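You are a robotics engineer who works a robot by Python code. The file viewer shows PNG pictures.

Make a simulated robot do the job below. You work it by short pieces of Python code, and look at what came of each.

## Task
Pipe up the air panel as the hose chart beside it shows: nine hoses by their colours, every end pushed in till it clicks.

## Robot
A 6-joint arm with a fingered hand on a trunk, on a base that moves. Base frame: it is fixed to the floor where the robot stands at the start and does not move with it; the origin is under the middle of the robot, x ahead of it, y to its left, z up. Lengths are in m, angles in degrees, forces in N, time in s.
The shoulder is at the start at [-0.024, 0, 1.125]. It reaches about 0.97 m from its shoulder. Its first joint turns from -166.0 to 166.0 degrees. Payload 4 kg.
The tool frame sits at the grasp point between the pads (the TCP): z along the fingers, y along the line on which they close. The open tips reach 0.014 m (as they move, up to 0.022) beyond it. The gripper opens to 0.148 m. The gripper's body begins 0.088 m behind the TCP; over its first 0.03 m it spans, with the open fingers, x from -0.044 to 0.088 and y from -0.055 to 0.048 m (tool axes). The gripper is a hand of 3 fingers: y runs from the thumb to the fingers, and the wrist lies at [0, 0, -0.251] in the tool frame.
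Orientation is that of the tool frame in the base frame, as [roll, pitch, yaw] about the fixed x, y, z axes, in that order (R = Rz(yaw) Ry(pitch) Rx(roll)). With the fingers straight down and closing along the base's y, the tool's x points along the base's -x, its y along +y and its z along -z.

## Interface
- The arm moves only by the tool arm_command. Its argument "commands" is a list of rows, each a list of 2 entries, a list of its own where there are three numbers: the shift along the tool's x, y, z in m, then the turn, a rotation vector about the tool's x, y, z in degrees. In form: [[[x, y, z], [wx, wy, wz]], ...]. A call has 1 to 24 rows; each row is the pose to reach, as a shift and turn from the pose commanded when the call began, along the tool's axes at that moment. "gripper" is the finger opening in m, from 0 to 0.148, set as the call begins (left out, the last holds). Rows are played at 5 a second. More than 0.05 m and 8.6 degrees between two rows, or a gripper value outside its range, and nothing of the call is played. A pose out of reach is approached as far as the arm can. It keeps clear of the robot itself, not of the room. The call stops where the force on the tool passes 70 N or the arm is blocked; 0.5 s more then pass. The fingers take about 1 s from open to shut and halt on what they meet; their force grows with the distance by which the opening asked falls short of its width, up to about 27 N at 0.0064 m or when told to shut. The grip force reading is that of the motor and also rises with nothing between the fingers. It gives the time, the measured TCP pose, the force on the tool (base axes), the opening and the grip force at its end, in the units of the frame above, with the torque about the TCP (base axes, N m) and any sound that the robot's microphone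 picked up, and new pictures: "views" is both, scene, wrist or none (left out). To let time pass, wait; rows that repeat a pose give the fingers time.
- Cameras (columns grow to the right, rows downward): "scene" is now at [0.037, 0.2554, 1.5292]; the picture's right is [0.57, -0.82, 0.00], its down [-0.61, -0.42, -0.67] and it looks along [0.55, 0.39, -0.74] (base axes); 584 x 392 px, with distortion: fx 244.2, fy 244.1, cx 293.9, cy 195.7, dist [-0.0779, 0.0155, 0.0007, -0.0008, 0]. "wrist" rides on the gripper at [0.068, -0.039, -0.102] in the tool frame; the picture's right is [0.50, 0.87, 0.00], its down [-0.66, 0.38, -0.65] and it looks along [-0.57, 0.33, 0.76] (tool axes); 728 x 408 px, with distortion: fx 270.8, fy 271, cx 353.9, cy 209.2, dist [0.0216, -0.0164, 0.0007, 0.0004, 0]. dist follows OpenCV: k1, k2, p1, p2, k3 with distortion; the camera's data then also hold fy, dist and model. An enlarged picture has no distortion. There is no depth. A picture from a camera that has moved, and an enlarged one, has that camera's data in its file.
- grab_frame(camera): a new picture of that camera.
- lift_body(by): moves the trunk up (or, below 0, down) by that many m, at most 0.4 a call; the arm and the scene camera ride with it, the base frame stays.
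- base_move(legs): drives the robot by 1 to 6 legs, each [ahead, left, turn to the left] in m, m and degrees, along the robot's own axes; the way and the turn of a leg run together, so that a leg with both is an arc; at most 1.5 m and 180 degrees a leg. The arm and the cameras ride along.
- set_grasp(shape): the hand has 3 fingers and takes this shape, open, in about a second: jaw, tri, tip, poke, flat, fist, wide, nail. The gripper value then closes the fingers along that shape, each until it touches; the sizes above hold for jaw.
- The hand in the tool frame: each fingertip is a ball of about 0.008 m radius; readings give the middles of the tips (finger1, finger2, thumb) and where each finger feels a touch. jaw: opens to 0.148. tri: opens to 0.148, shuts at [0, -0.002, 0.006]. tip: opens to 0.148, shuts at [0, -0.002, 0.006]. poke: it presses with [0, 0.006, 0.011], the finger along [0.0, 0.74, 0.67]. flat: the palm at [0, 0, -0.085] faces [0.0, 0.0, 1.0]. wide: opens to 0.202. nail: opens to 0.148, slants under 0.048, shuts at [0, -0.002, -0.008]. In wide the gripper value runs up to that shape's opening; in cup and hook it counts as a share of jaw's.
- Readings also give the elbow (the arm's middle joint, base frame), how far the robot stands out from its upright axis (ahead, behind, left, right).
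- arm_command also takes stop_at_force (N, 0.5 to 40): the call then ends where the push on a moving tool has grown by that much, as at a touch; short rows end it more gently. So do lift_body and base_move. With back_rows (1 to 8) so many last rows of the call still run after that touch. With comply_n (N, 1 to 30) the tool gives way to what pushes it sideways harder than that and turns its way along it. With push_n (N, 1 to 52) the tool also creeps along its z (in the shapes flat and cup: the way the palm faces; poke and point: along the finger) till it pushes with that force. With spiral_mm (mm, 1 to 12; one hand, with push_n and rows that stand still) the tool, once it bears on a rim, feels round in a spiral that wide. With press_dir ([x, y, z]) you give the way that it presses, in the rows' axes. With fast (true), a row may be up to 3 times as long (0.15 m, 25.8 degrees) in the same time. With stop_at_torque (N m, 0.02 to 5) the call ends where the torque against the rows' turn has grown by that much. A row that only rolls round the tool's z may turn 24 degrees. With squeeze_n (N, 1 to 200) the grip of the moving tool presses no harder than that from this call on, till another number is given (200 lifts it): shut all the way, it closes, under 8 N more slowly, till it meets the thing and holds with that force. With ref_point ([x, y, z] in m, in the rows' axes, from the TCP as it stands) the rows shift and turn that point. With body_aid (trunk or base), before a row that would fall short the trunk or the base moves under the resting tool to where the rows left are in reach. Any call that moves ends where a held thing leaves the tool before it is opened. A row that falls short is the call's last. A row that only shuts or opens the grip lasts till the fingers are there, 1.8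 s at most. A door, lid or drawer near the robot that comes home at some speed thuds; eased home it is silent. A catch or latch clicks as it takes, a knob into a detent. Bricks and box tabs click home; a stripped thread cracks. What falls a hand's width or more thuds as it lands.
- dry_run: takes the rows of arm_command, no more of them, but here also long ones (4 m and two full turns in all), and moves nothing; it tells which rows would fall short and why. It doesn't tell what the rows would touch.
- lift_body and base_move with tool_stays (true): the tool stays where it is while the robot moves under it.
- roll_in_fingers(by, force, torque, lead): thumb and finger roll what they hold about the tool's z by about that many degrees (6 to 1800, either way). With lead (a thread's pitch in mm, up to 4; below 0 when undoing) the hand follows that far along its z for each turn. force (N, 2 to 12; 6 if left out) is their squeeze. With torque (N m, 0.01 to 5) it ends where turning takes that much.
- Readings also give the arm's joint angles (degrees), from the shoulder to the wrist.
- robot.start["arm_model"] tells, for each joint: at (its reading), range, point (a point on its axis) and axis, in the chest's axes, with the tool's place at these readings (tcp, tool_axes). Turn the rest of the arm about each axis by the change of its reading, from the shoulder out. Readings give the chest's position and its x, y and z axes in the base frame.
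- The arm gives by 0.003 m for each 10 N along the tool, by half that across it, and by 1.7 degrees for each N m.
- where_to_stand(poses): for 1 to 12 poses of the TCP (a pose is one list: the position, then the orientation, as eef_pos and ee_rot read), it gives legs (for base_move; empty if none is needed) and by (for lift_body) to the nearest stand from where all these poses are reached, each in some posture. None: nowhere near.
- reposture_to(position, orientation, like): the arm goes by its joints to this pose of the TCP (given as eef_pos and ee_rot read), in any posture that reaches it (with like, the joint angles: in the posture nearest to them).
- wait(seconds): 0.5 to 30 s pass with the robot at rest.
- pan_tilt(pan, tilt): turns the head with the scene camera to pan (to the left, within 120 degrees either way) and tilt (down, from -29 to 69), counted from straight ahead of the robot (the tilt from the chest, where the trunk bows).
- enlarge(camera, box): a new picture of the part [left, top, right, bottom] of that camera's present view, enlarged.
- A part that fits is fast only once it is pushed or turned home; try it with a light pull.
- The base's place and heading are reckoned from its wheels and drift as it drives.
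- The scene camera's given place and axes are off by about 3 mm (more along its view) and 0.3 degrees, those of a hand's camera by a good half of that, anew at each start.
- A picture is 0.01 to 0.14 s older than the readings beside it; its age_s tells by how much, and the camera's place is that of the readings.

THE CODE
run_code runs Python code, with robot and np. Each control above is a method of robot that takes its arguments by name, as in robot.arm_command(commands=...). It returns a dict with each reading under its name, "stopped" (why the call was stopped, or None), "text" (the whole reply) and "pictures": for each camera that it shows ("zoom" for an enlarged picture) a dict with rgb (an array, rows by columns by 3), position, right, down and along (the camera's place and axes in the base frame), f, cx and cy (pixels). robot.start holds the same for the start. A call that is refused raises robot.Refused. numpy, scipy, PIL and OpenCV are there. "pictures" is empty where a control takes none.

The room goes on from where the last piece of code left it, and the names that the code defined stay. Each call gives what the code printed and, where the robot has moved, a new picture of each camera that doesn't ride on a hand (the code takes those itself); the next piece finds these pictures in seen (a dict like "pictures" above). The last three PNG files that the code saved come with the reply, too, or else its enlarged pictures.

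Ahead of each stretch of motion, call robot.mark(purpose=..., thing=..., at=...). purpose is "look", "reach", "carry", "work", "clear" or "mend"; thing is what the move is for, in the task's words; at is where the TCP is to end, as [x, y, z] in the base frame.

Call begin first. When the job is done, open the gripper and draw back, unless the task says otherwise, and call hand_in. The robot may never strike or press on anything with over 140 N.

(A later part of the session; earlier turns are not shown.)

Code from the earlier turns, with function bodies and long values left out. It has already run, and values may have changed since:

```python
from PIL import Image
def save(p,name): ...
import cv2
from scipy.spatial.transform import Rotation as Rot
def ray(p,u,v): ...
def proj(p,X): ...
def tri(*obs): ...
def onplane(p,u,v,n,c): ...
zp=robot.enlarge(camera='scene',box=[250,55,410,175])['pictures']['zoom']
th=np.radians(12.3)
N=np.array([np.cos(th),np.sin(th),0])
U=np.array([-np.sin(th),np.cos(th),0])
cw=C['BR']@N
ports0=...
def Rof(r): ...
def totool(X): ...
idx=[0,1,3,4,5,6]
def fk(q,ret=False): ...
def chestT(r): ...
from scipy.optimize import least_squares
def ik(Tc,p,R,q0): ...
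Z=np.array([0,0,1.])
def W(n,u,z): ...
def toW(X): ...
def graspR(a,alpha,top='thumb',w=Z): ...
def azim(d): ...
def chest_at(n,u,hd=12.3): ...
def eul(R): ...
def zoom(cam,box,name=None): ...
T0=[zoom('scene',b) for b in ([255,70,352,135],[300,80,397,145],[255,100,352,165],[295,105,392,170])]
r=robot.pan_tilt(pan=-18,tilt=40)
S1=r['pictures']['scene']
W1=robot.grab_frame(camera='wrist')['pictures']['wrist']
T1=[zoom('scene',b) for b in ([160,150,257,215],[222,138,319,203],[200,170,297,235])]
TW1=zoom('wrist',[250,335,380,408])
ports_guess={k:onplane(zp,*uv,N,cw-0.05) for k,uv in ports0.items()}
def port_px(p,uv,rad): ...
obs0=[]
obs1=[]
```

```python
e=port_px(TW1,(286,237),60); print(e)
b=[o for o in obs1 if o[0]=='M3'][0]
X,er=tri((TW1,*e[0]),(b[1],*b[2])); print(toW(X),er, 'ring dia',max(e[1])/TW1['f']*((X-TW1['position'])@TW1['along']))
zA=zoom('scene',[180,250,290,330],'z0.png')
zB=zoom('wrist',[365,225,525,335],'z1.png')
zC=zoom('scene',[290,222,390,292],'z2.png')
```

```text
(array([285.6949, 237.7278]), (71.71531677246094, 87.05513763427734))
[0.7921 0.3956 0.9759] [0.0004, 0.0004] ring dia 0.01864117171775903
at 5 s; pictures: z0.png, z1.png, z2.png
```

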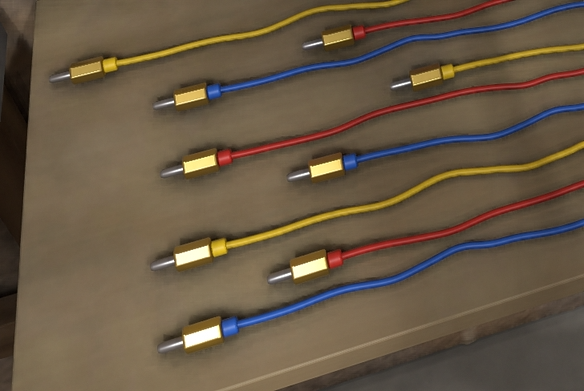

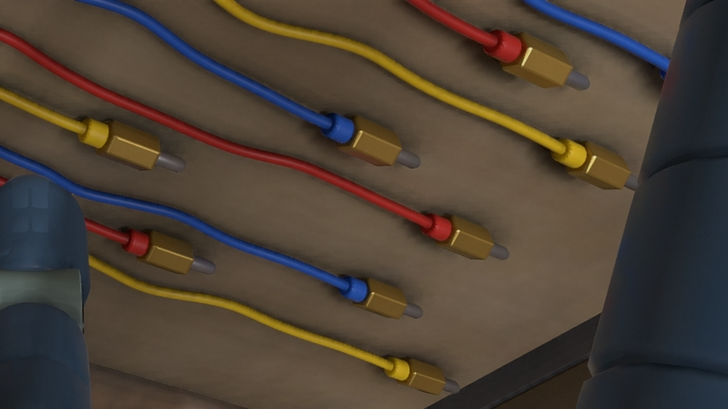

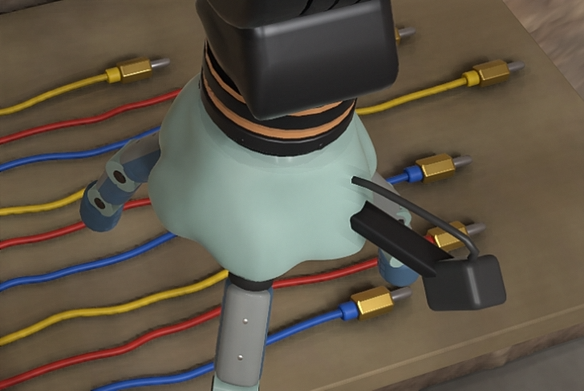

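```python
LA={'yel3':((110,64),(87,70),(52,78)),'blue3':((213,90),(191,96),(155,105)),'red3':((358,32),(338,38),(305,46)),'yel2':((447,71),(426,77),(392,85)),'red2':((224,156),(200,163),(163,173)),'blue2':((349,161),(326,168),(289,177)),'yel1':((219,246),(193,254),(152,265)),'red1':((334,259),(309,267),(269,278)),'blue1':((230,326),(202,334),(160,347))}
LB={'red1':((504,46),(540,63)),'yel1':((569,153),(603,168)),'blue2':((339,128),(373,142)),'yel2':((94,133),(132,146)),'red2':((437,228),(469,238)),'red3':((138,244),(171,253)),'blue3':((355,290),(385,299)),'yel3':((398,369),(426,377))}
for k in LB:
    X,e=tri((zA,*LA[k][0]),(zB,*LB[k][0])); X2,e2=tri((zA,*LA[k][1]),(zB,*LB[k][1]))
    print(k,toW(X),e,toW(X2),e2)
for k in LA: print(k,[toW(onplane(zA,*uv,Z,0.853))[:2] for uv in LA[k]])
# panel: 18 coplanar ports, rows level -> fit yaw of the plane for each stand
def fitplane(obs,anchor):
    def pts(y):
        n=np.array([np.cos(y),np.sin(y),0]);return {o[0]:onplane(o[1],*o[2],n,anchor@n) for o in obs}
    rows=[['CL','CR','FL','FR','EL','ER'],['V1A','V1B','V2A','V2B','V3A','V3B'],['V1P','V2P','V3P'],['M1','M2','M3']]
    def f(x):
        P=pts(x[0]);return np.concatenate([[P[k][2]-np.mean([P[j][2] for j in r]) for k in r] for r in rows])*1000
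    s=least_squares(f,[th]);return np.degrees(s.x[0]),pts(s.x[0]),np.std(s.fun)
y,P,e=fitplane(obs1,W(0.7921,0.3956,0.9759));print(y,e)
for k in P: print(k,toW(P[k]))
PORT=P
```

```text
red1 [0.5802 0.5356 0.8526] [0.0017, 0.0017] [0.579  0.5509 0.8544] [0.0016, 0.0016]
yel1 [0.6104 0.6025 0.8526] [0.0014, 0.0014] [0.6087 0.6178 0.855 ] [0.0013, 0.0013]
blue2 [0.6418 0.5158 0.8535] [0.0013, 0.0013] [0.6407 0.5309 0.8548] [0.0013, 0.0013]
yel2 [0.6882 0.4382 0.8548] [0.0012, 0.0012] [0.6867 0.4536 0.8561] [0.0009, 0.0009]
red2 [0.6712 0.5941 0.8536] [0.0013, 0.0013] [0.6695 0.6095 0.8547] [0.0007, 0.0007]
red3 [0.7398 0.4924 0.8556] [0.0011, 0.0011] [0.7379 0.5073 0.8566] [0.0007, 0.0007]
blue3 [0.7242 0.597  0.8541] [0.001, 0.001] [0.7223 0.6118 0.8556] [0.0005, 0.0005]
yel3 [0.7692 0.6651 0.8537] [0.0012, 0.0012] [0.767  0.6804 0.8554] [0.0006, 0.0006]
yel3 [array([0.7683, 0.6655]), array([0.7682, 0.6811]), array([0.769 , 0.7045])]
blue3 [array([0.7238, 0.5974]), array([0.7236, 0.6123]), array([0.724 , 0.6364])]
red3 [array([0.7406, 0.4928]), array([0.7399, 0.5075]), array([0.7404, 0.5313])]
yel2 [array([0.688 , 0.4385]), array([0.6878, 0.4537]), array([0.6888, 0.4778])]
red2 [array([0.67  , 0.5943]), array([0.6698, 0.6098]), array([0.67  , 0.6334])]
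blue2 [array([0.6406, 0.516 ]), array([0.6403, 0.5312]), array([0.6415, 0.5552])]
yel1 [array([0.6086, 0.6025]), array([0.6084, 0.6182]), array([0.6092, 0.6426])]
red1 [array([0.5781, 0.5357]), array([0.5779, 0.551 ]), array([0.5787, 0.5751])]
blue1 [array([0.5572, 0.6002]), array([0.5577, 0.6162]), array([0.5578, 0.64  ])]
12.011105211503088 0.07636241321413886
CL [0.7933 0.6306 1.1881]
CR [0.7929 0.5615 1.1881]
FL [0.7926 0.4876 1.1882]
V1A [0.7932 0.6145 1.0933]
V1B [0.7929 0.5633 1.0932]
V1P [0.7931 0.5887 1.0618]
V2A [0.7925 0.4715 1.0932]
V2P [0.7924 0.4457 1.0615]
FR [0.7922 0.4185 1.1883]
EL [0.7918 0.3442 1.1882]
ER [0.7915 0.2748 1.1883]
V2B [0.7922 0.4201 1.0932]
V3A [0.7918 0.3281 1.0931]
V3B [0.7915 0.2764 1.0933]
V3P [0.7916 0.302  1.0617]
M1 [0.7926 0.4948 0.9755]
M2 [0.7924 0.4453 0.9755]
M3 [0.7921 0.3959 0.9754]
at 5 s; pictures: none, as the robot has not moved
```

```python
last=r
def q6(r): return np.array(r['joint angles'])[idx]
def q7(q): return [float(q[0]),float(q[1]),0.0]+[float(x) for x in q[2:]]
Tc=chestT(last)
Rg=graspR(azim(90-8),30,'f1')
for tgt in (W(0.60,0.55,0.99),W(0.56,0.55,1.0)):
    qg,e=ik(Tc,tgt,Rg,np.array([-10,50,100,-90,-55,80.])); print(np.round(qg),e)
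    for s in np.linspace(0,1,9):
        q=q6(last)*(1-s)+qg*s; T=Tc@fk(q)
        tips=np.array([T[:3,3]+T[:3,:3]@np.array(t) for t in last['fingertips']+[[0.08,-0.045,-0.102]]]); tw=toW(tips)
        print(round(s,2),toW(T[:3,3]),'max n',tw[:,0].max().round(3),'min z',tw[:,2].min().round(3))
```

```text
[ -3.  27. 120. -95. -58.  90.] 2.1462387422843676e-10
0.0 [0.5112 0.3082 0.9884] max n 0.583 min z 0.982
0.12 [0.5679 0.2871 0.9804] max n 0.646 min z 0.958
0.25 [0.6236 0.288  0.9803] max n 0.702 min z 0.949
0.38 [0.6706 0.3113 0.9838] max n 0.744 min z 0.956
0.5 [0.7014 0.3535 0.9875] max n 0.77 min z 0.943
0.62 [0.7106 0.4077 0.9896] max n 0.778 min z 0.929
0.75 [0.6954 0.4647 0.9896] max n 0.767 min z 0.923
0.88 [0.6569 0.515  0.9889] max n 0.732 min z 0.93
1.0 [0.6  0.55 0.99] max n 0.669 min z 0.951
[ -3.  23. 127. -93. -58.  86.] 5.765559973891499e-09
0.0 [0.5112 0.3082 0.9884] max n 0.583 min z 0.982
0.12 [0.5608 0.288  0.9798] max n 0.639 min z 0.958
0.25 [0.6096 0.289  0.9789] max n 0.688 min z 0.948
0.38 [0.6502 0.312  0.9816] max n 0.724 min z 0.954
0.5 [0.6756 0.3534 0.9852] max n 0.745 min z 0.942
0.62 [0.6801 0.4069 0.988 ] max n 0.749 min z 0.929
0.75 [0.6611 0.4635 0.9903] max n 0.733 min z 0.925
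0.88 [0.6195 0.514  0.9935] max n 0.694 min z 0.935
1.0 [0.56 0.55 1.  ] max n 0.629 min z 0.961
at 5 s; pictures: none, as the robot has not moved
```

```python
from scipy.spatial.transform import Slerp
from scipy.interpolate import PchipInterpolator
def L(x): return [float(v) for v in x]
def pose(r=None):
    r=r or last; return np.array(r['eef_pos'],float),Rof(r)
def brief(r):
    print('t',r['clock'],'tcp(W)',toW(r['eef_pos']),'F(W)',toW(r['ft_force']).round(1),'M',r['moment'],'w',r['gripper_width'],'grip',r['grasp_force'],'q',q6(r),'stop',r['stopped'])
    known=('clock','eef_pos','ee_rot','ft_force','moment','gripper_width','grasp_force','shape','joint angles','elbow','trunk travel','robot x','stands out','chest','head pan')
    for l in r['text'].split('\n'):
        if not l.startswith(known): print('   ',l)
def path(wps,step=0.035,ang=8.0,start=None,ease=True):
    p0,R0=start or pose()
    Ps=[p0]+[np.array(w[0],float) for w in wps]; Rs=[R0]
    for w in wps: Rs.append(w[1] if w[1] is not None else Rs[-1])
    c=[0]
    for i in range(len(wps)):
        c.append(c[-1]+max(np.linalg.norm(Ps[i+1]-Ps[i])/step,np.degrees(Rot.from_matrix(Rs[i+1]@Rs[i].T).magnitude())/ang,1e-3))
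    fP=PchipInterpolator(c,toW(np.array(Ps))); fR=Slerp(c,Rot.from_matrix(np.array(Rs)))
    n=max(1,int(np.ceil(c[-1]+(1.0 if ease and c[-1]>1.5 else 0))))
    while True:
        wt=np.ones(n)
        if ease and n>2: wt[0]=wt[-1]=0.5
        s=np.minimum(np.cumsum(wt)/wt.sum()*c[-1],c[-1])
        out=[(W(*fP(x)),fR(x).as_matrix()) for x in s]
        al=[(p0,R0)]+out
        if all(np.linalg.norm(al[i+1][0]-al[i][0])<0.048 and np.degrees(Rot.from_matrix(al[i+1][1]@al[i][1].T).magnitude())<8.4 for i in range(n)): return out
        n+=1
def rows(ps,start=None):
    p0,R0=start or pose()
    return [[L(R0.T@(p-p0)),L(np.degrees(Rot.from_matrix(R0.T@R).as_rotvec()))] for p,R in ps]
def play(ps,quiet=False,**kw):
    global last
    while ps:
        k=len(ps) if len(ps)<=24 else min(24,(len(ps)+1)//2)
        last=robot.arm_command(commands=rows(ps[:k]),**kw); ps=ps[k:]
        if last['stopped']: break
    if not quiet: brief(last)
    return last
def move(wps,step=0.035,ang=8.0,**kw): return play(path(wps,step,ang),**kw)
def dry(ps):
    ps=ps[::max(1,int(np.ceil(len(ps)/23)))]+[ps[-1]]
    t=robot.dry_run(commands=rows(ps))['text']; print(t)
def jtrack(ps):
    q=q6(last); Tc=chestT(last); Q=[]
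    for p,R in ps: q,e=ik(Tc,p,R,q); Q.append(q)
    Q=np.array(Q); print('q min',Q.min(0).round(),'max',Q.max(0).round(),'maxstep',np.abs(np.diff(np.r_[[q6(last)],Q],axis=0)).max(0).round())
def grab(cam,name=None):
    p=robot.grab_frame(camera=cam)['pictures'][cam]
    if name: save(p,name)
    return p
def zoom_at(cam,X,half,name=None,ref=None):
    p=ref or grab(cam); u,v=proj(p,X); h,w=p['rgb'].shape[:2]; hv=half*h/w
    u=np.clip(u,half,w-half); v=np.clip(v,hv,h-hv)
    return zoom(cam,[u-half,v-hv,u+half,v+hv],name)
Rg=graspR(azim(90-8),30,'f1'); tgt=W(0.55,0.54,1.0)
qg,e=ik(chestT(last),tgt,Rg,np.array([-10,50,100,-90,-55,80.]))
robot.mark(purpose='reach',thing='left end of a blue hose',at=L(W(0.722,0.60,0.868)))
last=robot.reposture_to(position=L(tgt),orientation=L(eul(Rg)),like=q7(qg)); brief(last)
Rg=graspR(azim(90-5),30,'f1')
move([(W(0.70,0.585,0.93),Rg)],gripper=0.03)
Wp=grab('wrist','w.png'); zs1=zoom_at('scene',pose()[0]-0.04*pose()[1][:,2],60,'z0.png')
```

```text
t 8.8 tcp(W) [0.5502 0.5401 1.0008] F(W) [0.  0.2 0.2] M [-0.04, 0.02, 0.0] w 0.1478 grip 0.1 q [ -1.8  22.  129.  -93.4 -58.7  85. ] stop None
    fingertips: [[0.0709, 0.0405, 0.0062], [-0.0715, 0.0415, 0.0058], [-0.0002, -0.0817, 0.0059]]
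t 10.5 tcp(W) [0.6998 0.5845 0.9278] F(W) [ 0.1  0.2 -0.4] M [0.0, 0.0, 0.0] w 0.0536 grip 0.2 q [ -5.9  45.2  94.  -99.8 -58.7  98.6] stop None
    fingertips: [[0.0259, 0.0155, 0.0058], [-0.0262, 0.0158, 0.0052], [0.0, -0.0413, 0.0063]]
    joints allow a turn about the tool's z of: [70.0, -270.0]
at 11 s; pictures: scene, w.png, z0.png
```

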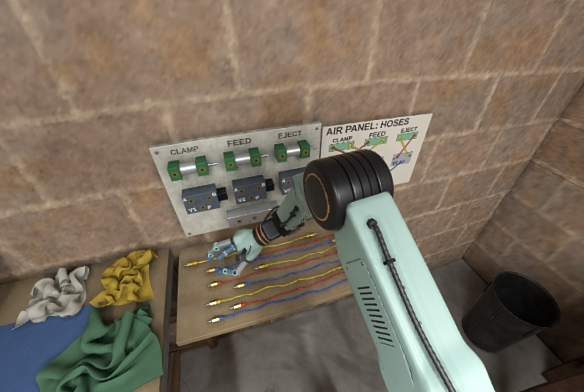

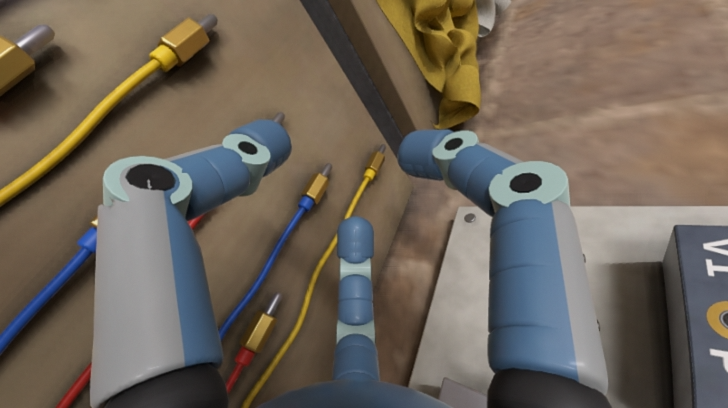

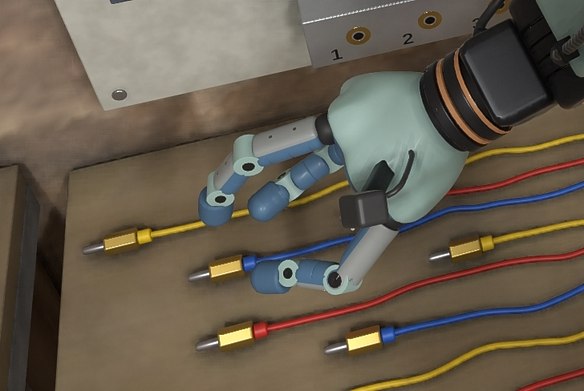

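```python
g=robot.grab_frame(camera='wrist'); print(g['text']); Wp=g['pictures']['wrist']; save(Wp,'w.png')
Sp=grab('scene')
zs1=zoom_at('scene',pose()[0]-0.03*pose()[1][:,2],49,'z0.png',Sp)
zw=zoom('wrist',[255,140,375,230],'z1.png')
```

```text
taken
at 11 s; pictures: w.png, z0.png, z1.png
```

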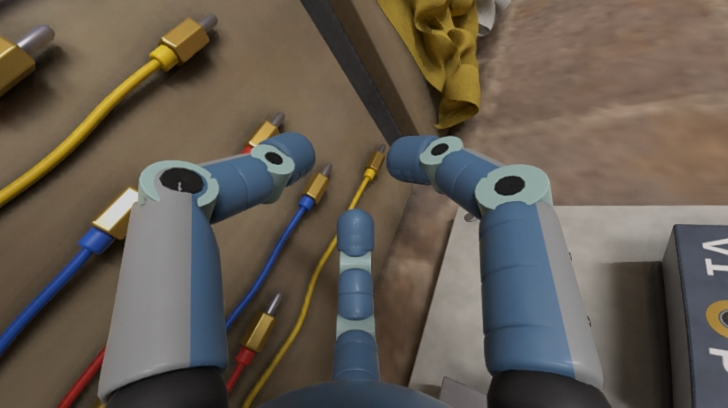

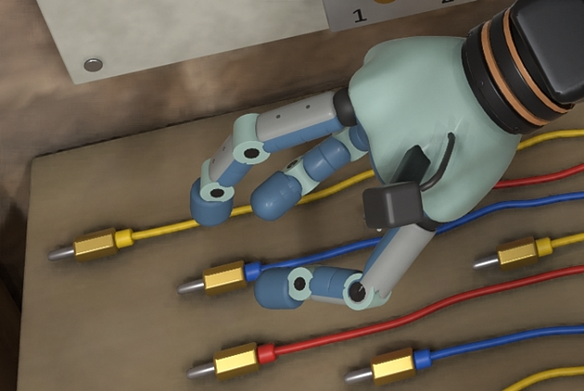

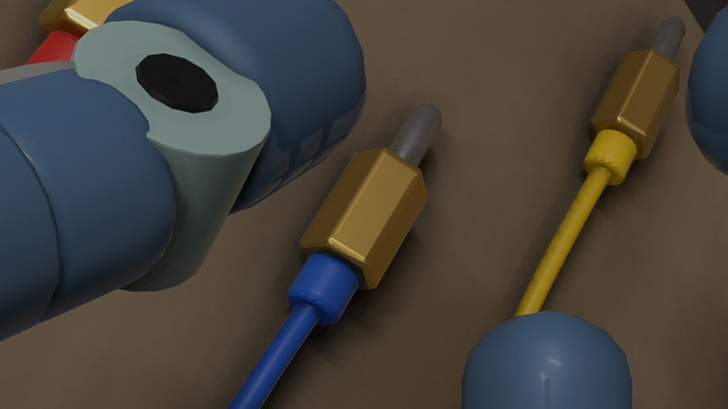

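```python
HEXR,HEXL,NIPL,NIPR,COLL,COLR=0.0078,0.022,0.0155,0.003,0.008,0.005
def frame(a,w=Z):
    a=np.array(a,float);a/=np.linalg.norm(a);w=w-a*(w@a);w/=np.linalg.norm(w);return a,np.cross(w,a),w
def draw_plug(im,p,c,a,col=(0,255,0),roll=0):
    a,s,w=frame(a); ring=lambda x,r,n,ph=0:np.array([c+a*x+r*(w*np.cos(t+ph)+s*np.sin(t+ph)) for t in np.linspace(0,2*np.pi,n,endpoint=False)])
    def pl(P,cl=True): cv2.polylines(im,[np.round(proj(p,P)*16).astype('int32')],cl,col,1,cv2.LINE_AA,4)
    A=ring(-HEXL/2,HEXR,6,np.radians(roll));B=ring(HEXL/2,HEXR,6,np.radians(roll));pl(A);pl(B)
    for i in range(6): pl(np.array([A[i],B[i]]),False)
    pl(ring(-HEXL/2-COLL,COLR,24)); pl(ring(HEXL/2+NIPL-NIPR,NIPR,16)); pl(np.array([c-a*(HEXL/2+COLL),c+a*(HEXL/2+NIPL)]),False)
def over(p,name,plugs=(),pts=(),balls=(),roll=0):
    im=np.ascontiguousarray(np.asarray(p['rgb']).astype('uint8')).copy()
    for c,a in plugs: draw_plug(im,p,c,a,roll=roll)
    for X in pts:
        u,v=proj(p,X); cv2.drawMarker(im,(int(round(u)),int(round(v))),(255,0,255),cv2.MARKER_CROSS,12,1)
    for X,rr in balls:
        u,v=proj(p,X); cv2.circle(im,(int(round(u)),int(round(v))),int(round(rr*p['f']/((X-p['position'])@p['along']))),(255,255,0),1,cv2.LINE_AA)
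    Image.fromarray(im).save(name)
def fit_plug(obs,c0,a0,zfix=None,level=False):
    # obs: (picture, offset along the axis from the hex centre, u, v, sigma in m)
    a0,s0,w0=frame(a0)
    def un(x): a=a0+s0*x[3]+w0*x[4]; return c0+x[:3],a/np.linalg.norm(a)
    def f(x):
        c,a=un(x);o_=[]
        for p,off,u,v,sg in obs:
            o,d=ray(p,u,v);e=c+a*off-o;o_+=list((e-d*(e@d))/sg)
        if zfix is not None:o_.append((c[2]-zfix)/0.0002)
        if level:o_.append(a[2]/0.005)
        return np.r_[o_,x[:3]/0.05,x[3:]/0.5]
    s=least_squares(f,np.zeros(5));c,a=un(s.x)
    print('plug',toW(c),'az',np.degrees(np.arctan2(a@U,a@N)).round(1),'el',np.degrees(np.arcsin(a[2])).round(1),'res',np.abs(s.fun).max().round(2));return c,a
TIPC=HEXL/2+NIPL-NIPR; COLC=-HEXL/2-COLL/2
c,a=fit_plug([(zw,TIPC,426,119,.0003),(zw,COLC,324,287,.0003),(zw,0,365,218,.0003),(zs1,TIPC,184,289,.003),(zs1,COLC,252,270,.003)],W(.7236,.612,.854),U,level=True)
over(zw,'z0.png',[(c,a)]); 
p_,R_=pose(); tips=[p_+R_@np.array(t) for t in ([0.0199,0.0115,0.006],[-0.0199,0.0115,0.006],[0,-0.023,0.006])]
over(zs1,'z1.png',[(c,a)],balls=[(t,0.008) for t in tips])
zw2=zoom('wrist',[130,110,570,356]); over(zw2,'z2.png',balls=[(t,0.008) for t in tips])
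for hw in (0.010,):
  for uv in [(272,158),(179,186)]:
    o,d=ray(Wp,*uv); o=R_.T@(o-p_); d=R_.T@d
    X=o+d*(hw-o[0])/d[0]; print(hw,uv,X)
```

```text
plug [0.7299 0.6155 0.8525] az 88.6 el -0.0 res 1.6
0.01 (272, 158) [ 0.01   -0.0384 -0.0168]
0.01 (179, 186) [ 0.01   -0.0562 -0.0461]
at 11 s; pictures: z0.png, z1.png, z2.png
```

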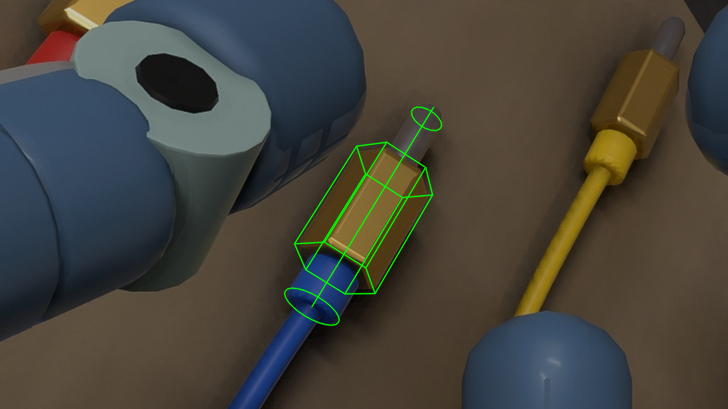

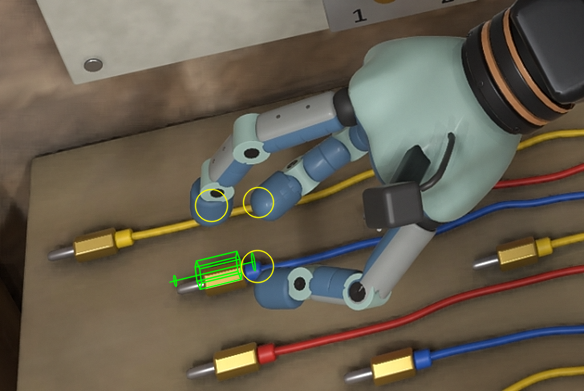

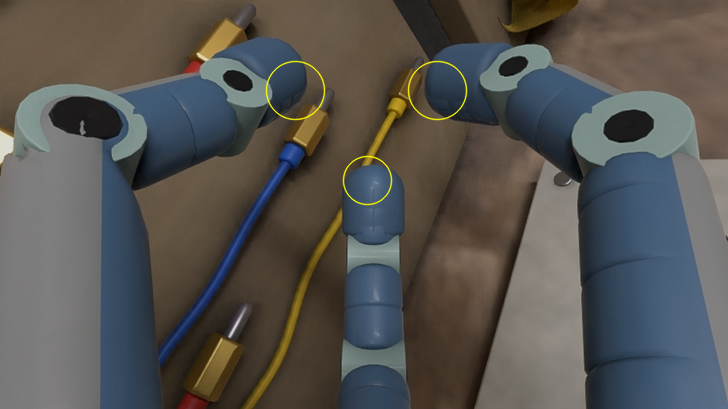

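```python
from scipy.spatial import ConvexHull
from scipy.ndimage import map_coordinates,gaussian_filter
def model_parts(dim,roll=0):
    R,HL,NL,NR,CL,CR=dim
    def ring(x,r,n,ph=0): t=np.linspace(0,2*np.pi,n,endpoint=False)+ph; return np.c_[np.full(n,x),r*np.sin(t),r*np.cos(t)]
    b=0.0006
    hx=np.r_[ring(-HL/2,R-b,6,roll),ring(-HL/2+b,R,6,roll),ring(HL/2-b,R,6,roll),ring(HL/2,R-b,6,roll)]
    co=np.r_[ring(-HL/2,CR,24),ring(-HL/2-CL+b,CR,24),ring(-HL/2-CL,CR-b,24)]
    ni=np.concatenate([ring(HL/2,NR,24)]+[ring(HL/2+NL-NR+NR*np.sin(t),NR*np.cos(t)+1e-6,24) for t in np.linspace(0,np.pi/2,6)])
    ho=np.r_[ring(-HL/2-CL,0.003,12),ring(-HL/2-CL-0.012,0.003,12)]
    return [hx,co,ni,ho]
DIM=[0.0075,0.022,0.0155,0.003,0.008,0.005]
def lab(p):
    if '_lab' not in p:
        l=cv2.cvtColor(np.asarray(p['rgb']).astype('float32')/255,cv2.COLOR_RGB2Lab); l[...,0]*=0.6
        p['_lab']=np.stack([gaussian_filter(l[...,i],1.0) for i in range(3)],-1)
    return p['_lab']
def outline(p,c,a,dim,roll=0,sp=3.0):
    A=np.stack(frame(a),1); parts=model_parts(dim,roll); uv=[proj(p,c+P@A.T) for P in parts]; H=[ConvexHull(x) for x in uv]; S=[]
    for k in range(3):
        vs=H[k].vertices; acc=0
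        for i in range(len(vs)):
            i0,i1=vs[i],vs[(i+1)%len(vs)]; d=uv[k][i1]-uv[k][i0]; l=np.linalg.norm(d)
            if l<1e-6: continue
            nr=np.array([d[1],-d[0]])/l
            while acc<l:
                t=acc/l; x=uv[k][i0]+t*d; acc+=sp
                if all((H[j].equations@np.r_[x,1]).max()>1.5 for j in range(4) if j!=k): S.append((k,i0,i1,t,*x,*nr))
            acc-=l
    return np.array(S)
def find_edges(p,S,rng,occ=None):
    l=lab(p); t=np.arange(-rng-1,rng+1.01,0.5); xs=S[:,4,None]+S[:,6,None]*t; ys=S[:,5,None]+S[:,7,None]*t
    v=np.stack([map_coordinates(l[...,i],[ys,xs],order=1,mode='nearest') for i in range(3)],-1)
    g=np.linalg.norm(v[:,4:]-v[:,:-4],axis=-1); tt=t[2:-2]
    j=(g*np.exp(-0.5*(tt/(0.9*rng))**2)).argmax(1); ar=np.arange(len(S)); gm=g[ar,j]
    wv=np.maximum(g-0.7*gm[:,None],0)*(np.abs(tt-tt[j][:,None])<=1.5); off=(wv*tt).sum(1)/(wv.sum(1)+1e-9)
    ok=(gm>1.6)&(j>0)&(j<len(tt)-1)&(S[:,4]>3)&(S[:,5]>3)&(S[:,4]<l.shape[1]-4)&(S[:,5]<l.shape[0]-4)
    vin=v[:,int(len(t)/2)-min(6,int(2*rng))]
    ok&=~((S[:,0]!=1)&(vin[:,2]<-6))&~((S[:,0]==0)&(vin[:,2]<6))
    return S[ok],S[ok,4:6]+S[ok,6:8]*off[ok,None]
def resid(p,c,a,dim,S,E,roll=0):
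    A=np.stack(frame(a),1); parts=model_parts(dim,roll); P=np.zeros((len(S),3))
    for k in range(3):
        m=S[:,0]==k; P[m]=parts[k][S[m,1].astype(int)]*(1-S[m,3,None])+parts[k][S[m,2].astype(int)]*S[m,3,None]
    return ((proj(p,c+P@A.T).reshape(-1,2)-E)*S[:,6:8]).sum(1)
def mmpx(p,c): return p['f']/((c-p['position'])@p['along'])/1000
def track(views,c,a,zfix=None,level=False,roll=0,fitdim=False,fitroll=False,rngs=(2.0,1.5,1.0,0.7,0.5),prior=(0.01,0.3),quiet=False):
    dim=list(DIM); c_0,a_0=c.copy(),a.copy()
    for rg in rngs:
        D=[find_edges(p,outline(p,c,a,dim,roll),max(2.0,round(rg*mmpx(p,c)))) for p in views]
        a0,s0,w0=frame(a); c0=c; d0=np.array(dim); r0=roll
        def un(x):
            aa=a0+s0*x[3]*0.03+w0*x[4]*0.03
            return c0+x[:3]*1e-3,aa/np.linalg.norm(aa),(d0+x[6:]*1e-3 if fitdim else d0),(r0+x[5]*0.1 if fitroll else r0)
        def f(x):
            cc,aa,dd,rr=un(x); o=[resid(p,cc,aa,dd,S,E,rr) for p,(S,E) in zip(views,D) if len(S)]
            o=[np.sign(e)*np.sqrt(np.log1p((e/1.0)**2)) for e in o]
            ex=[(cc-c_0)/prior[0],(aa-a_0)/prior[1],x[5:]*0.1]
            if zfix is not None: ex.append([(cc[2]-zfix)/0.00003])
            if level: ex.append([aa[2]/0.001])
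            return np.concatenate(o+ex)
        s=least_squares(f,np.zeros(12 if fitdim else 6),diff_step=None,max_nfev=25); c,a,dim,roll=un(s.x)
    rs=[resid(p,c,a,dim,S,E,roll) for p,(S,E) in zip(views,D) if len(S)]
    if not quiet: print('plug',toW(c),'az',np.degrees(np.arctan2(a@U,a@N)).round(1),'el',np.degrees(np.arcsin(a[2])).round(1),'roll',np.degrees(roll).round(0),'n',[len(e) for e in rs],'med',[np.median(np.abs(e)).round(2) for e in rs], np.array(dim)*1000 if fitdim else '')
    track.D=D; track.roll=roll
    return c,a
def show(p,name,c,a,roll=0,crop=None,extra=()):
    im=np.ascontiguousarray(np.asarray(p['rgb']).astype('uint8')).copy()
    for cc,aa in [(c,a)]+list(extra):
        for s in outline(p,cc,aa,DIM,roll,4.0): cv2.circle(im,(int(round(s[4]*16)),int(round(s[5]*16))),12,(0,255,0),-1,cv2.LINE_AA,4)
    if name: Image.fromarray(im).save(name)
    return im
c1,a1=track([zw],c,a,zfix=0.8525,level=True,fitdim=True,fitroll=True)
c2,a2=track([zs1],W(.7236,.612,.853),a,zfix=0.8525,level=True,fitdim=True)
zy=zoom('wrist',[125,5,245,73])
c3,a3=track([zy],onplane(Wp,185,42,Z,0.8525),U,zfix=0.8525,level=True,fitdim=True,fitroll=True)
show(zw,'z0.png',c1,a1); show(zs1,'z1.png',c2,a2); show(zy,'z2.png',c3,a3);
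```

```text
plug [0.7299 0.6155 0.8525] az 88.7 el -0.0 roll -0.0 n [179] med [np.float64(0.19)] [ 7.3329 21.2615 15.573   2.9208  8.8877  4.6317]
plug [0.7233 0.6124 0.8525] az 89.5 el 0.0 roll 0.0 n [57] med [np.float64(0.12)] [ 7.2834 20.7182 14.7499  1.0386  4.2315  4.6902]
plug [0.6154 0.6208 0.8525] az 89.6 el -0.0 roll 0.0 n [347] med [np.float64(0.13)] [ 7.3502 21.3079 15.6069  2.8952  8.8497  4.6823]
at 11 s; pictures: z0.png, z1.png, z2.png
```

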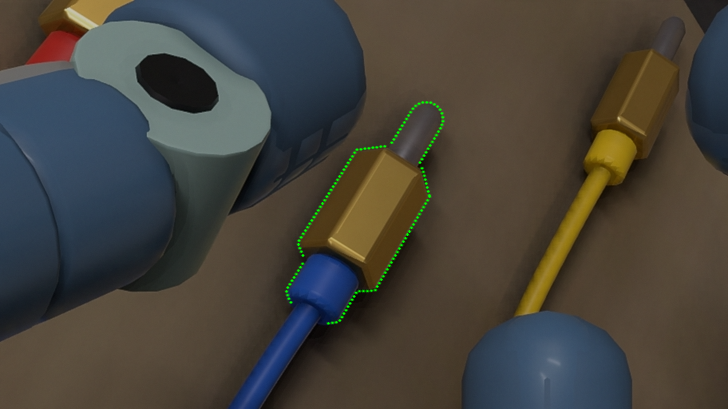

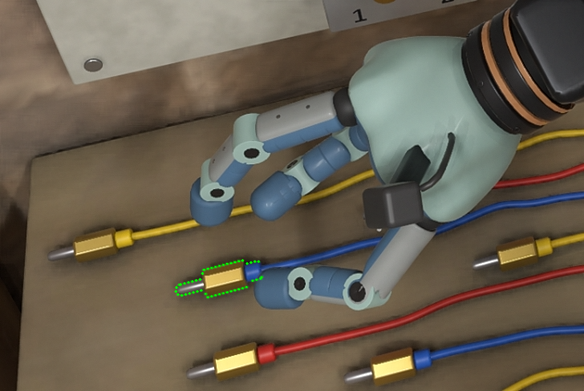

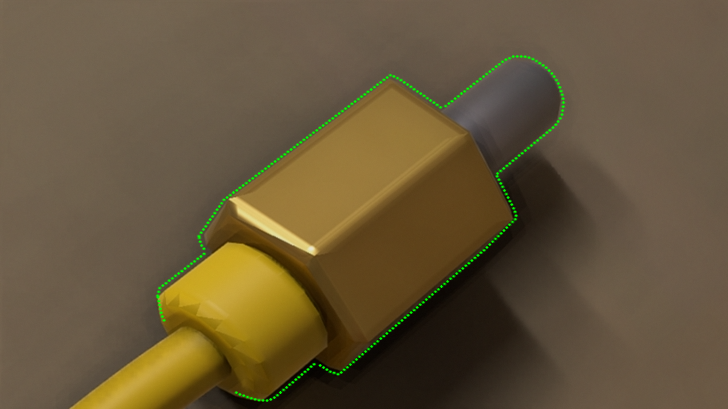

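```python
DIM=[0.00735,0.0213,0.0156,0.0029,0.00887,0.00466]
OBS=[]  # (name, cam, picture, u, v)
G={k:onplane(zA,*LA[k][1],Z,0.853) for k in LA}
def add_plug(k,cam,p,c0):
    c,a=track([p],c0,U,zfix=c0[2],level=True,rngs=(3,2,1.5,1,0.7) if cam=='wrist' else (2,1.5,1,1),quiet=True)
    n=len(track.D[0][0]); e=np.median(np.abs(resid(p,c,a,DIM,*track.D[0])))
    OBS.append((k,cam,p,*proj(p,c))); print(k,cam,toW(c),np.degrees(np.arctan2(a@U,a@N)).round(1),n,e.round(2)); return c,a
ex=[add_plug(k,'scene',zA,G[k]) for k in LA]; show(zA,'z0.png',*ex[0],extra=ex[1:])
ex=[add_plug(k,'wrist',zB,onplane(zB,*LB[k][1],Z,0.853)) for k in LB]; show(zB,'z1.png',*ex[0],extra=ex[1:])
for k,uv in {'yel1':(185,42),'blue3':(318,187),'yel3':(376,160),'red3':(261,332)}.items():
    c0=onplane(Wp,*uv,Z,0.853); add_plug(k,'wrist',zoom_at('wrist',c0,61,ref=Wp),c0)
zsc=zoom('wrist',[410,183,530,251],'z2.png')
```

```text
yel3 scene [0.7676 0.6802 0.853 ] 91.9 45 0.57
blue3 scene [0.723  0.6118 0.853 ] 89.3 49 0.41
red3 scene [0.7407 0.5075 0.853 ] 86.9 45 0.58
yel2 scene [0.6881 0.4539 0.853 ] 87.3 43 0.47
red2 scene [0.6694 0.6092 0.853 ] 89.2 53 0.31
blue2 scene [0.6406 0.5309 0.853 ] 88.7 52 0.37
yel1 scene [0.6081 0.6176 0.853 ] 89.6 56 0.38
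red1 scene [0.5782 0.5506 0.853 ] 90.4 60 0.36
blue1 scene [0.5572 0.6156 0.853 ] 89.7 63 0.36
red1 wrist [0.5819 0.5502 0.853 ] 90.7 77 0.27
yel1 wrist [0.6118 0.6175 0.853 ] 89.3 61 0.27
blue2 wrist [0.6444 0.5308 0.853 ] 88.5 71 0.22
yel2 wrist [0.6916 0.4543 0.853 ] 89.6 80 0.24
red2 wrist [0.6731 0.6092 0.853 ] 89.3 63 0.28
red3 wrist [0.7441 0.508  0.853 ] 89.8 71 0.33
blue3 wrist [0.7267 0.612  0.853 ] 88.8 54 0.23
yel3 wrist [0.7718 0.6808 0.853 ] 89.3 51 0.36
yel1 wrist [0.6154 0.6206 0.8529] 89.5 347 0.28
blue3 wrist [0.7297 0.6152 0.853 ] 88.7 240 0.22
yel3 wrist [0.7747 0.6836 0.853 ] 89.3 168 0.28
red3 wrist [0.7468 0.5117 0.853 ] 89.5 333 0.22
at 11 s; pictures: z0.png, z1.png, z2.png
```

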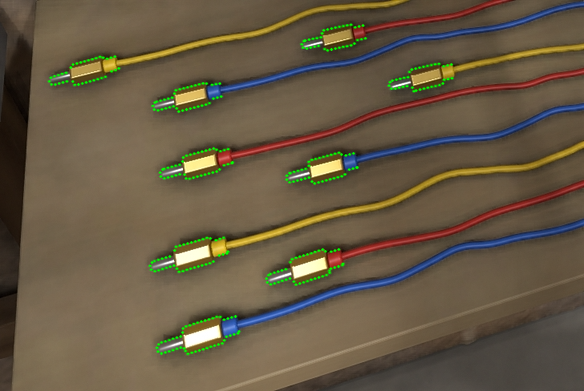

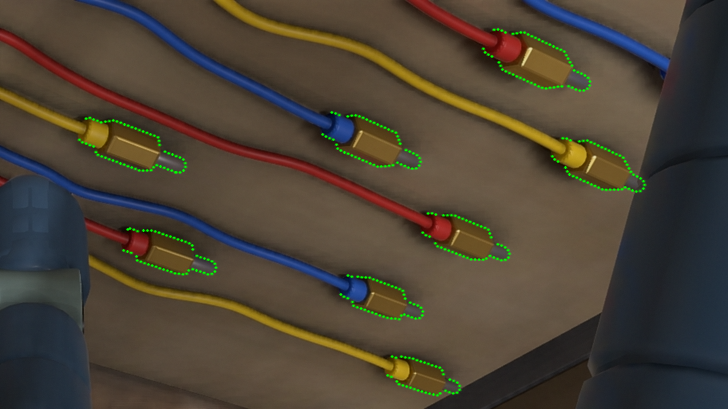

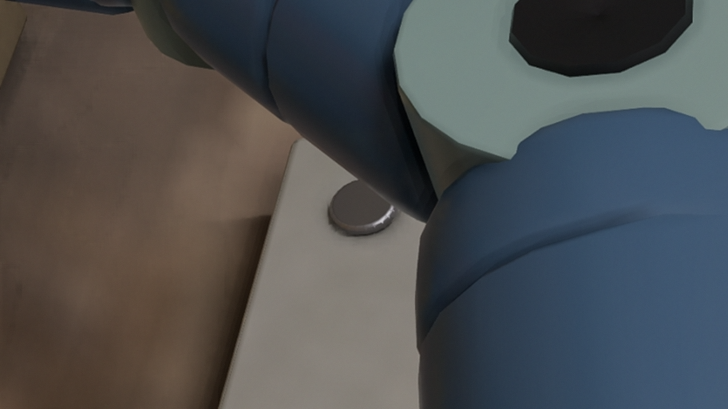

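```python
CAL={'wrist':np.zeros(6),'scene':np.zeros(6)}
def corr(p,cam,x=None):
    x=CAL[cam] if x is None else x
    A=np.stack([p['right'],p['down'],p['along']],1); A=Rot.from_matrix(A).as_matrix()
    B=A@Rot.from_rotvec(np.radians(x[3:])).as_matrix()
    q=dict(p); q['position']=np.array(p['position'])+A@x[:3]*1e-3; q['right'],q['down'],q['along']=B.T; return q
for k,z,uv,_ in obs1: OBS.append((k,'scene',z,*uv))
OBS.append(('M3','wrist',TW1,*port_px(TW1,(286,237),60)[0]))
OBS.append(('screw','wrist',zsc,359,204)); OBS.append(('screw','scene',zs1,93,65.5))
PN=list(ports0); GN=list(G)
rowsP=[['CL','CR','FL','FR','EL','ER'],['V1A','V1B','V2A','V2B','V3A','V3B'],['V1P','V2P','V3P'],['M1','M2','M3']]
rowof={k:i for i,r_ in enumerate(rowsP) for k in r_}
def BA(zsh=None,verbose=True):
    def un(x):
        cal={'wrist':x[:6],'scene':x[6:12]}; y=np.radians(12+x[12]); n=np.array([np.cos(y),np.sin(y),0]); u=np.array([-n[1],n[0],0]); X={}
        a0=W(0.792,0.45,0)+N*x[13]*1e-3
        for i,k in enumerate(PN): X[k]=a0+u*((PORT[k]@U-0.45)+x[18+i]*1e-3)+Z*(PORT[rowsP[rowof[k]][0]][2]+x[14+rowof[k]]*1e-3)
        for i,k in enumerate(GN): X[k]=G[k]+np.r_[x[37+2*i:39+2*i],x[36]]*1e-3
        X['screw']=W(0.83,0.66,0.93)+x[55:58]*1e-3
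        return cal,X,n
    def f(x):
        cal,X,n=un(x); o=[]
        for k,cam,p,u,v in OBS:
            q=corr(p,cam,cal[cam]); e=(proj(q,X[k])-[u,v]); o+=list(e/(0.5+0.25*mmpx(q,X[k])))
        o+=list(x[:3]/1.7)+list(x[3:6]/0.17)+list(x[6:9]/np.array([3,3,5]))+list(x[9:12]/0.3)
        if zsh: o.append((0.853+x[36]*1e-3-zsh)/0.0003)
        return np.array(o)
    s=least_squares(f,np.zeros(58),loss='soft_l1'); cal,X,n=un(s.x); sd=np.sqrt(np.diag(np.linalg.pinv(s.jac.T@s.jac)))
    if verbose:
        print('wrist',cal['wrist'].round(2),sd[:6].round(2));print('scene',cal['scene'].round(2),sd[6:12].round(2)); print('yaw',12+s.x[12],sd[12],'plane sd',sd[13],'plug z',0.853+s.x[36]*1e-3,sd[36],'rms',np.sqrt(np.mean(s.fun**2)))
        e=s.fun[:2*len(OBS)].reshape(-1,2); print([(OBS[i][0],OBS[i][1],e[i].round(1)) for i in range(len(OBS)) if np.abs(e[i]).max()>1.5])
        for k in ('M1','M3','V1P','CL','ER','blue3','screw'): print(k,toW(X[k]))
    return cal,X,n
cal,XB,NP=BA()
```

```text
wrist [-0.26  0.51  0.12  0.03 -0.08 -0.  ] [0.9  0.89 1.63 0.1  0.13 0.14]
scene [-0.3  -1.53 -1.57  0.17 -0.22  0.13] [2.41 2.75 2.65 0.19 0.17 0.17]
yaw 11.862024029161253 0.3158805233030708 plane sd 1.6657383238072814 plug z 0.8494308565184447 1.5471925677522744 rms 0.1714767880987392
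[]
M1 [0.8015 0.4977 0.9737]
M3 [0.8007 0.3977 0.9737]
V1P [0.8022 0.5926 1.0604]
CL [0.8025 0.6348 1.1882]
ER [0.7997 0.2746 1.1882]
blue3 [0.7317 0.6165 0.8494]
screw [0.8428 0.6676 0.927 ]
at 11 s; pictures: none, as the robot has not moved
```

```python
CAL.update(cal); PORT.update({k:XB[k] for k in PN}); DIM=[0.00757,0.022,0.0161,0.003,0.00914,0.0048]
ZP=0.8494
_grab,_zoom=grab,zoom
def grab(cam,name=None): 
    p=_grab(cam,name); q=corr(p,cam); q['raw']=p; return q
def zoom(cam,box,name=None):
    p=_zoom(cam,box,name); q=corr(p,cam); q['raw']=p; return q
TOP={'f1':np.array([0.866,0.5,0]),'thumb':np.array([0,-1.,0])}
def tcp_for(mid,R,rf,top='f1'): return mid-R@(-0.5*rf*TOP[top]+np.array([0,0,0.006]))
def tipsW(r=None):
    r=r or last; p,R=pose(r); return np.array([p+R@np.array(t) for t in r['fingertips']])
c=XB['blue3']; a=azim(88.7); Rg=graspR(azim(86),32,'f1')
mid=c-0.0065*a; mid[2]=ZP+0.016
move([(tcp_for(mid,Rg,0.0173),Rg)],step=0.025)
print(toW(tipsW()))
Wp=grab('wrist','w.png'); zw=zoom_at('wrist',c,110,'z0.png',Wp); zs1=zoom_at('scene',pose()[0]-0.03*pose()[1][:,2],49,'z1.png')
```

```text
t 12.1 tcp(W) [0.731  0.6118 0.8777] F(W) [ 0.4 -0.5 -0.1] M [0.01, -0.01, 0.01] w 0.0283 grip 0.1 q [  -8.4   54.4   82.2 -102.   -56.9  102.7] stop None
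    fingertips: [[0.0199, 0.011, 0.0062], [-0.0201, 0.0111, 0.0051], [0.0006, -0.0226, 0.0059]]
    joints allow a turn about the tool's z of: [70.0, -270.0]
[[0.7318 0.6291 0.8937]
 [0.7505 0.6085 0.865 ]
 [0.7112 0.6125 0.8654]]
at 12 s; pictures: scene, w.png, z0.png, z1.png
```

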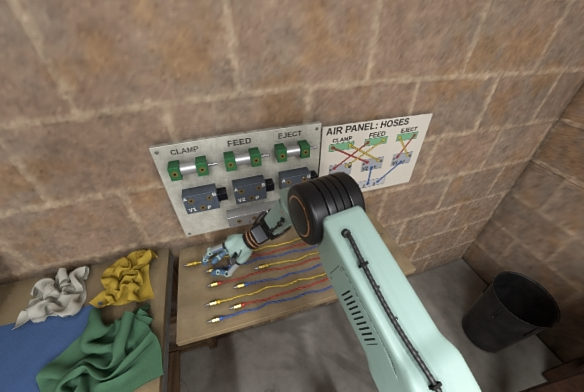

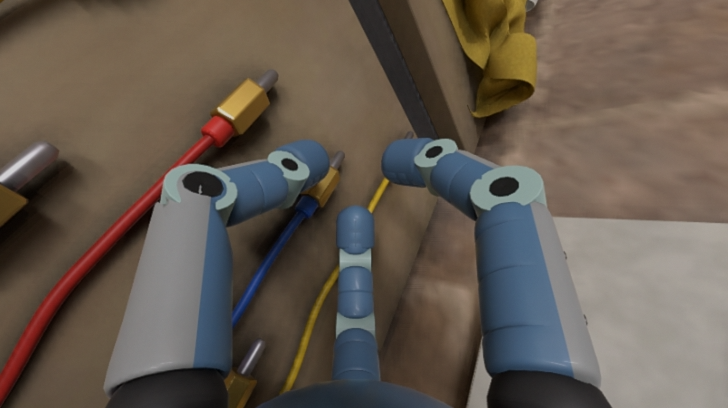

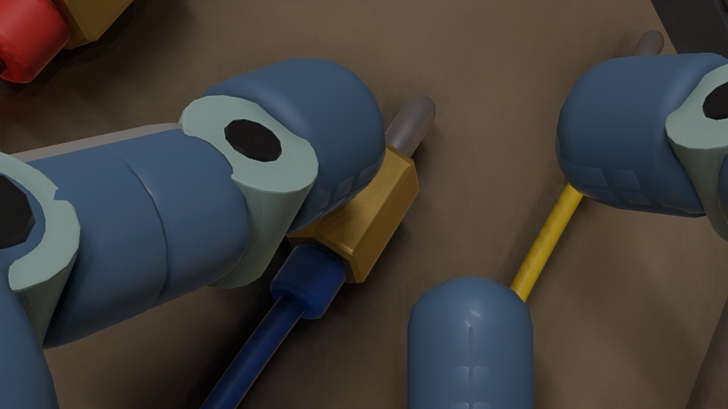

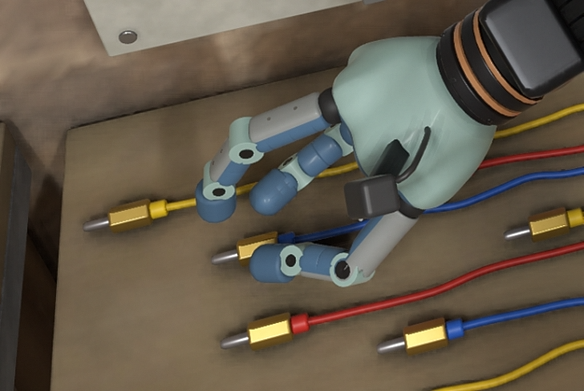

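```python
c1,a1=track([zw],c,a,zfix=ZP,level=True,rngs=(1.5,1,0.7,0.5))
c2,a2=track([zw],c,a,level=True,rngs=(1.5,1,0.7,0.5))
zr=zoom_at('wrist',XB['red2'],70,ref=Wp); cr,ar=track([zr],XB['red2'],a,level=True); print(toW(XB['red2']))
over(zw,'z0.png',[(c1,a1)],balls=[(t,0.008) for t in tipsW()])
over(zs1,'z1.png',[(c1,a1)],balls=[(t,0.008) for t in tipsW()])
```

```text
plug [0.7307 0.6141 0.8494] az 88.6 el -0.0 roll 0.0 n [128] med [np.float64(0.46)] 
plug [0.7324 0.6162 0.8467] az 88.8 el -0.0 roll 0.0 n [135] med [np.float64(0.32)] 
plug [0.6772 0.6129 0.8473] az 89.4 el -0.1 roll 0.0 n [374] med [np.float64(0.43)] 
[0.6773 0.6137 0.8494]
at 12 s; pictures: z0.png, z1.png
```

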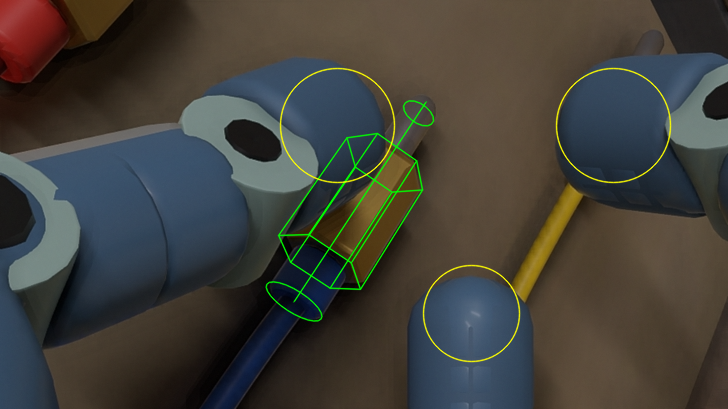

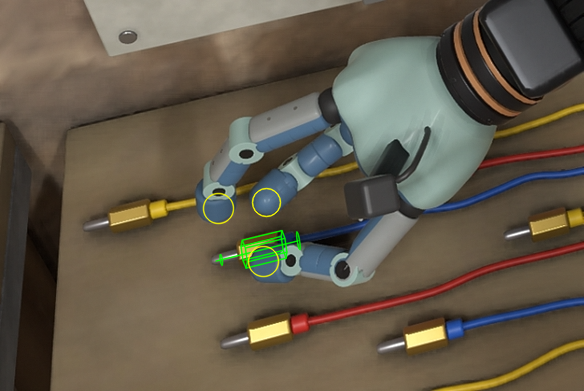

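```python
p_,R_=pose(); t=tipsW(); m=(t[1]+t[2])/2
dp=W(0.7315,0.6075,0.852)-m
move([(p_+dp*np.array([1,1,0])+Z*-0.006,Rg),(p_+dp+Z*-0.008,Rg)],step=0.004,stop_at_force=2.0,ang=4)
print(toW(tipsW()))
Wp=grab('wrist','w.png'); zw=zoom_at('wrist',c,110,'z0.png',Wp); zs1=zoom_at('scene',pose()[0]-0.03*pose()[1][:,2],49,'z1.png')
```

```text
t 14.0 tcp(W) [0.7327 0.607  0.8619] F(W) [-0.3 -0.3 -0.1] M [0.03, 0.02, 0.0] w 0.0307 grip 0.1 q [  -8.    56.4   81.  -101.8  -57.   101.7] stop stopped in row 7: the force on the tool changed by as much as was asked; the commanded pose now lies on the row's line, as far along as the tool got
    fingertips: [[0.0199, 0.011, 0.0062], [-0.0204, 0.0116, 0.006], [0.0006, -0.0226, 0.0059]]
    joints allow a turn about the tool's z of: [70.0, -270.0]
    stopped in row 7: the force on the tool changed by as much as was asked; the commanded pose now lies on the row's line, as far along as the tool got
[[0.7335 0.6243 0.8779]
 [0.7529 0.6044 0.8487]
 [0.7129 0.6077 0.8496]]
at 14 s; pictures: scene, w.png, z0.png, z1.png
```

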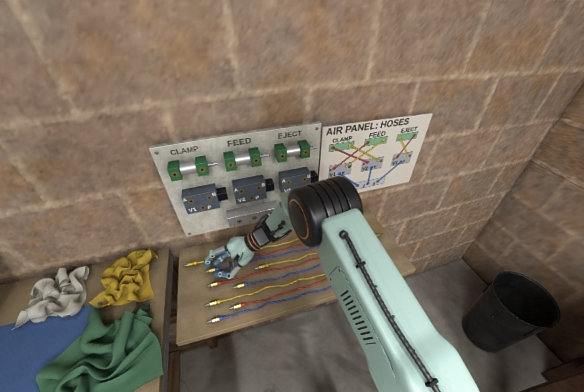

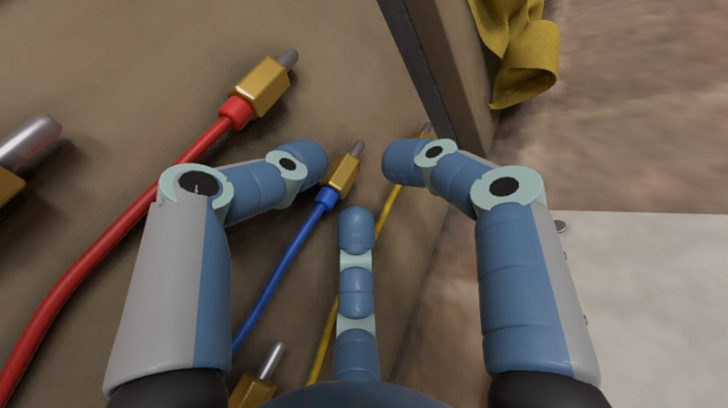

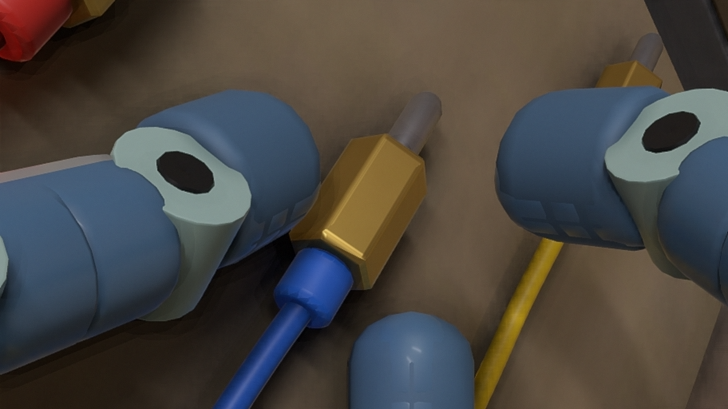

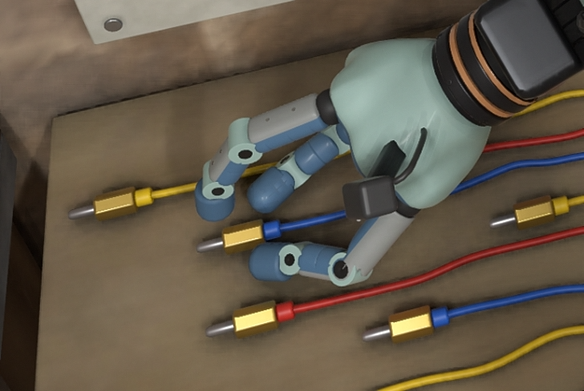

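```python
c1,a1=track([zw],W(0.732,0.616,0.847),a,zfix=0.847,level=True,rngs=(1.5,1,0.7,0.5))
c2,a2=track([zw],W(0.732,0.616,0.847),a,level=True,rngs=(1.5,1,0.7,0.5))
c3,a3=track([zs1],W(0.732,0.616,0.847),a,zfix=0.847,level=True,rngs=(2,1.5,1,1))
zr=zoom_at('wrist',XB['red2'],70,ref=Wp); cr,ar=track([zr],W(0.6772,0.6129,0.8473),a,level=True)
over(zw,'z0.png',[(c1,a1)],balls=[(t,0.008) for t in tipsW()])
```

```text
plug [0.7336 0.6168 0.847 ] az 88.9 el -0.0 roll 0.0 n [189] med [np.float64(0.22)] 
plug [0.7338 0.617  0.8467] az 88.9 el -0.0 roll 0.0 n [190] med [np.float64(0.23)] 
plug [0.7333 0.6168 0.847 ] az 89.4 el -0.0 roll 0.0 n [61] med [np.float64(0.51)] 
plug [0.6784 0.6137 0.8473] az 89.3 el -0.1 roll 0.0 n [378] med [np.float64(0.45)]
at 14 s; pictures: z0.png
```

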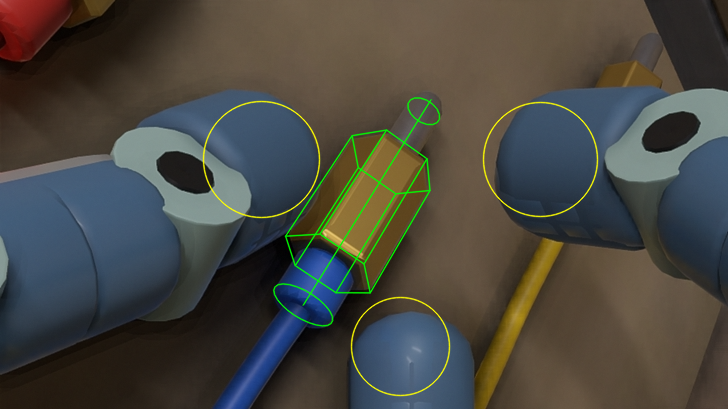

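```python
ZP=0.847
p_,R_=pose()
play([(p_+W(0.0006,0.003,0.0003),R_)],quiet=True)
p_,R_=pose()
play([(p_+Z*-0.0012,R_)]*4,gripper=0.0)
print(toW(tipsW()))
Wp=grab('wrist','w.png'); zw=zoom_at('wrist',c1,110,'z0.png',Wp); zs1=zoom_at('scene',pose()[0]-0.03*pose()[1][:,2],49,'z1.png')
```

```text
t 15.8 tcp(W) [0.7333 0.6105 0.8606] F(W) [ 0.7 -0.2 -0.3] M [0.02, 0.04, -0.03] w 0.0087 grip 12.0 q [  -8.1   56.9   80.3 -101.9  -57.1  102.4] stop None
    mean force: [-0.11, 0.05, 0.12]
    fingertips: [[0.0049, 0.0033, 0.0064], [-0.0137, 0.0079, 0.0062], [0.0001, -0.0148, 0.0064]]
    touch: [-, [-0.0117, 0.0003, 0.0078], [-0.0057, -0.0117, 0.0079]]
    joints allow a turn about the tool's z of: [70.0, -270.0]
[[0.7343 0.619  0.8622]
 [0.747  0.6106 0.8505]
 [0.7205 0.613  0.8511]]
at 16 s; pictures: scene, w.png, z0.png, z1.png
```

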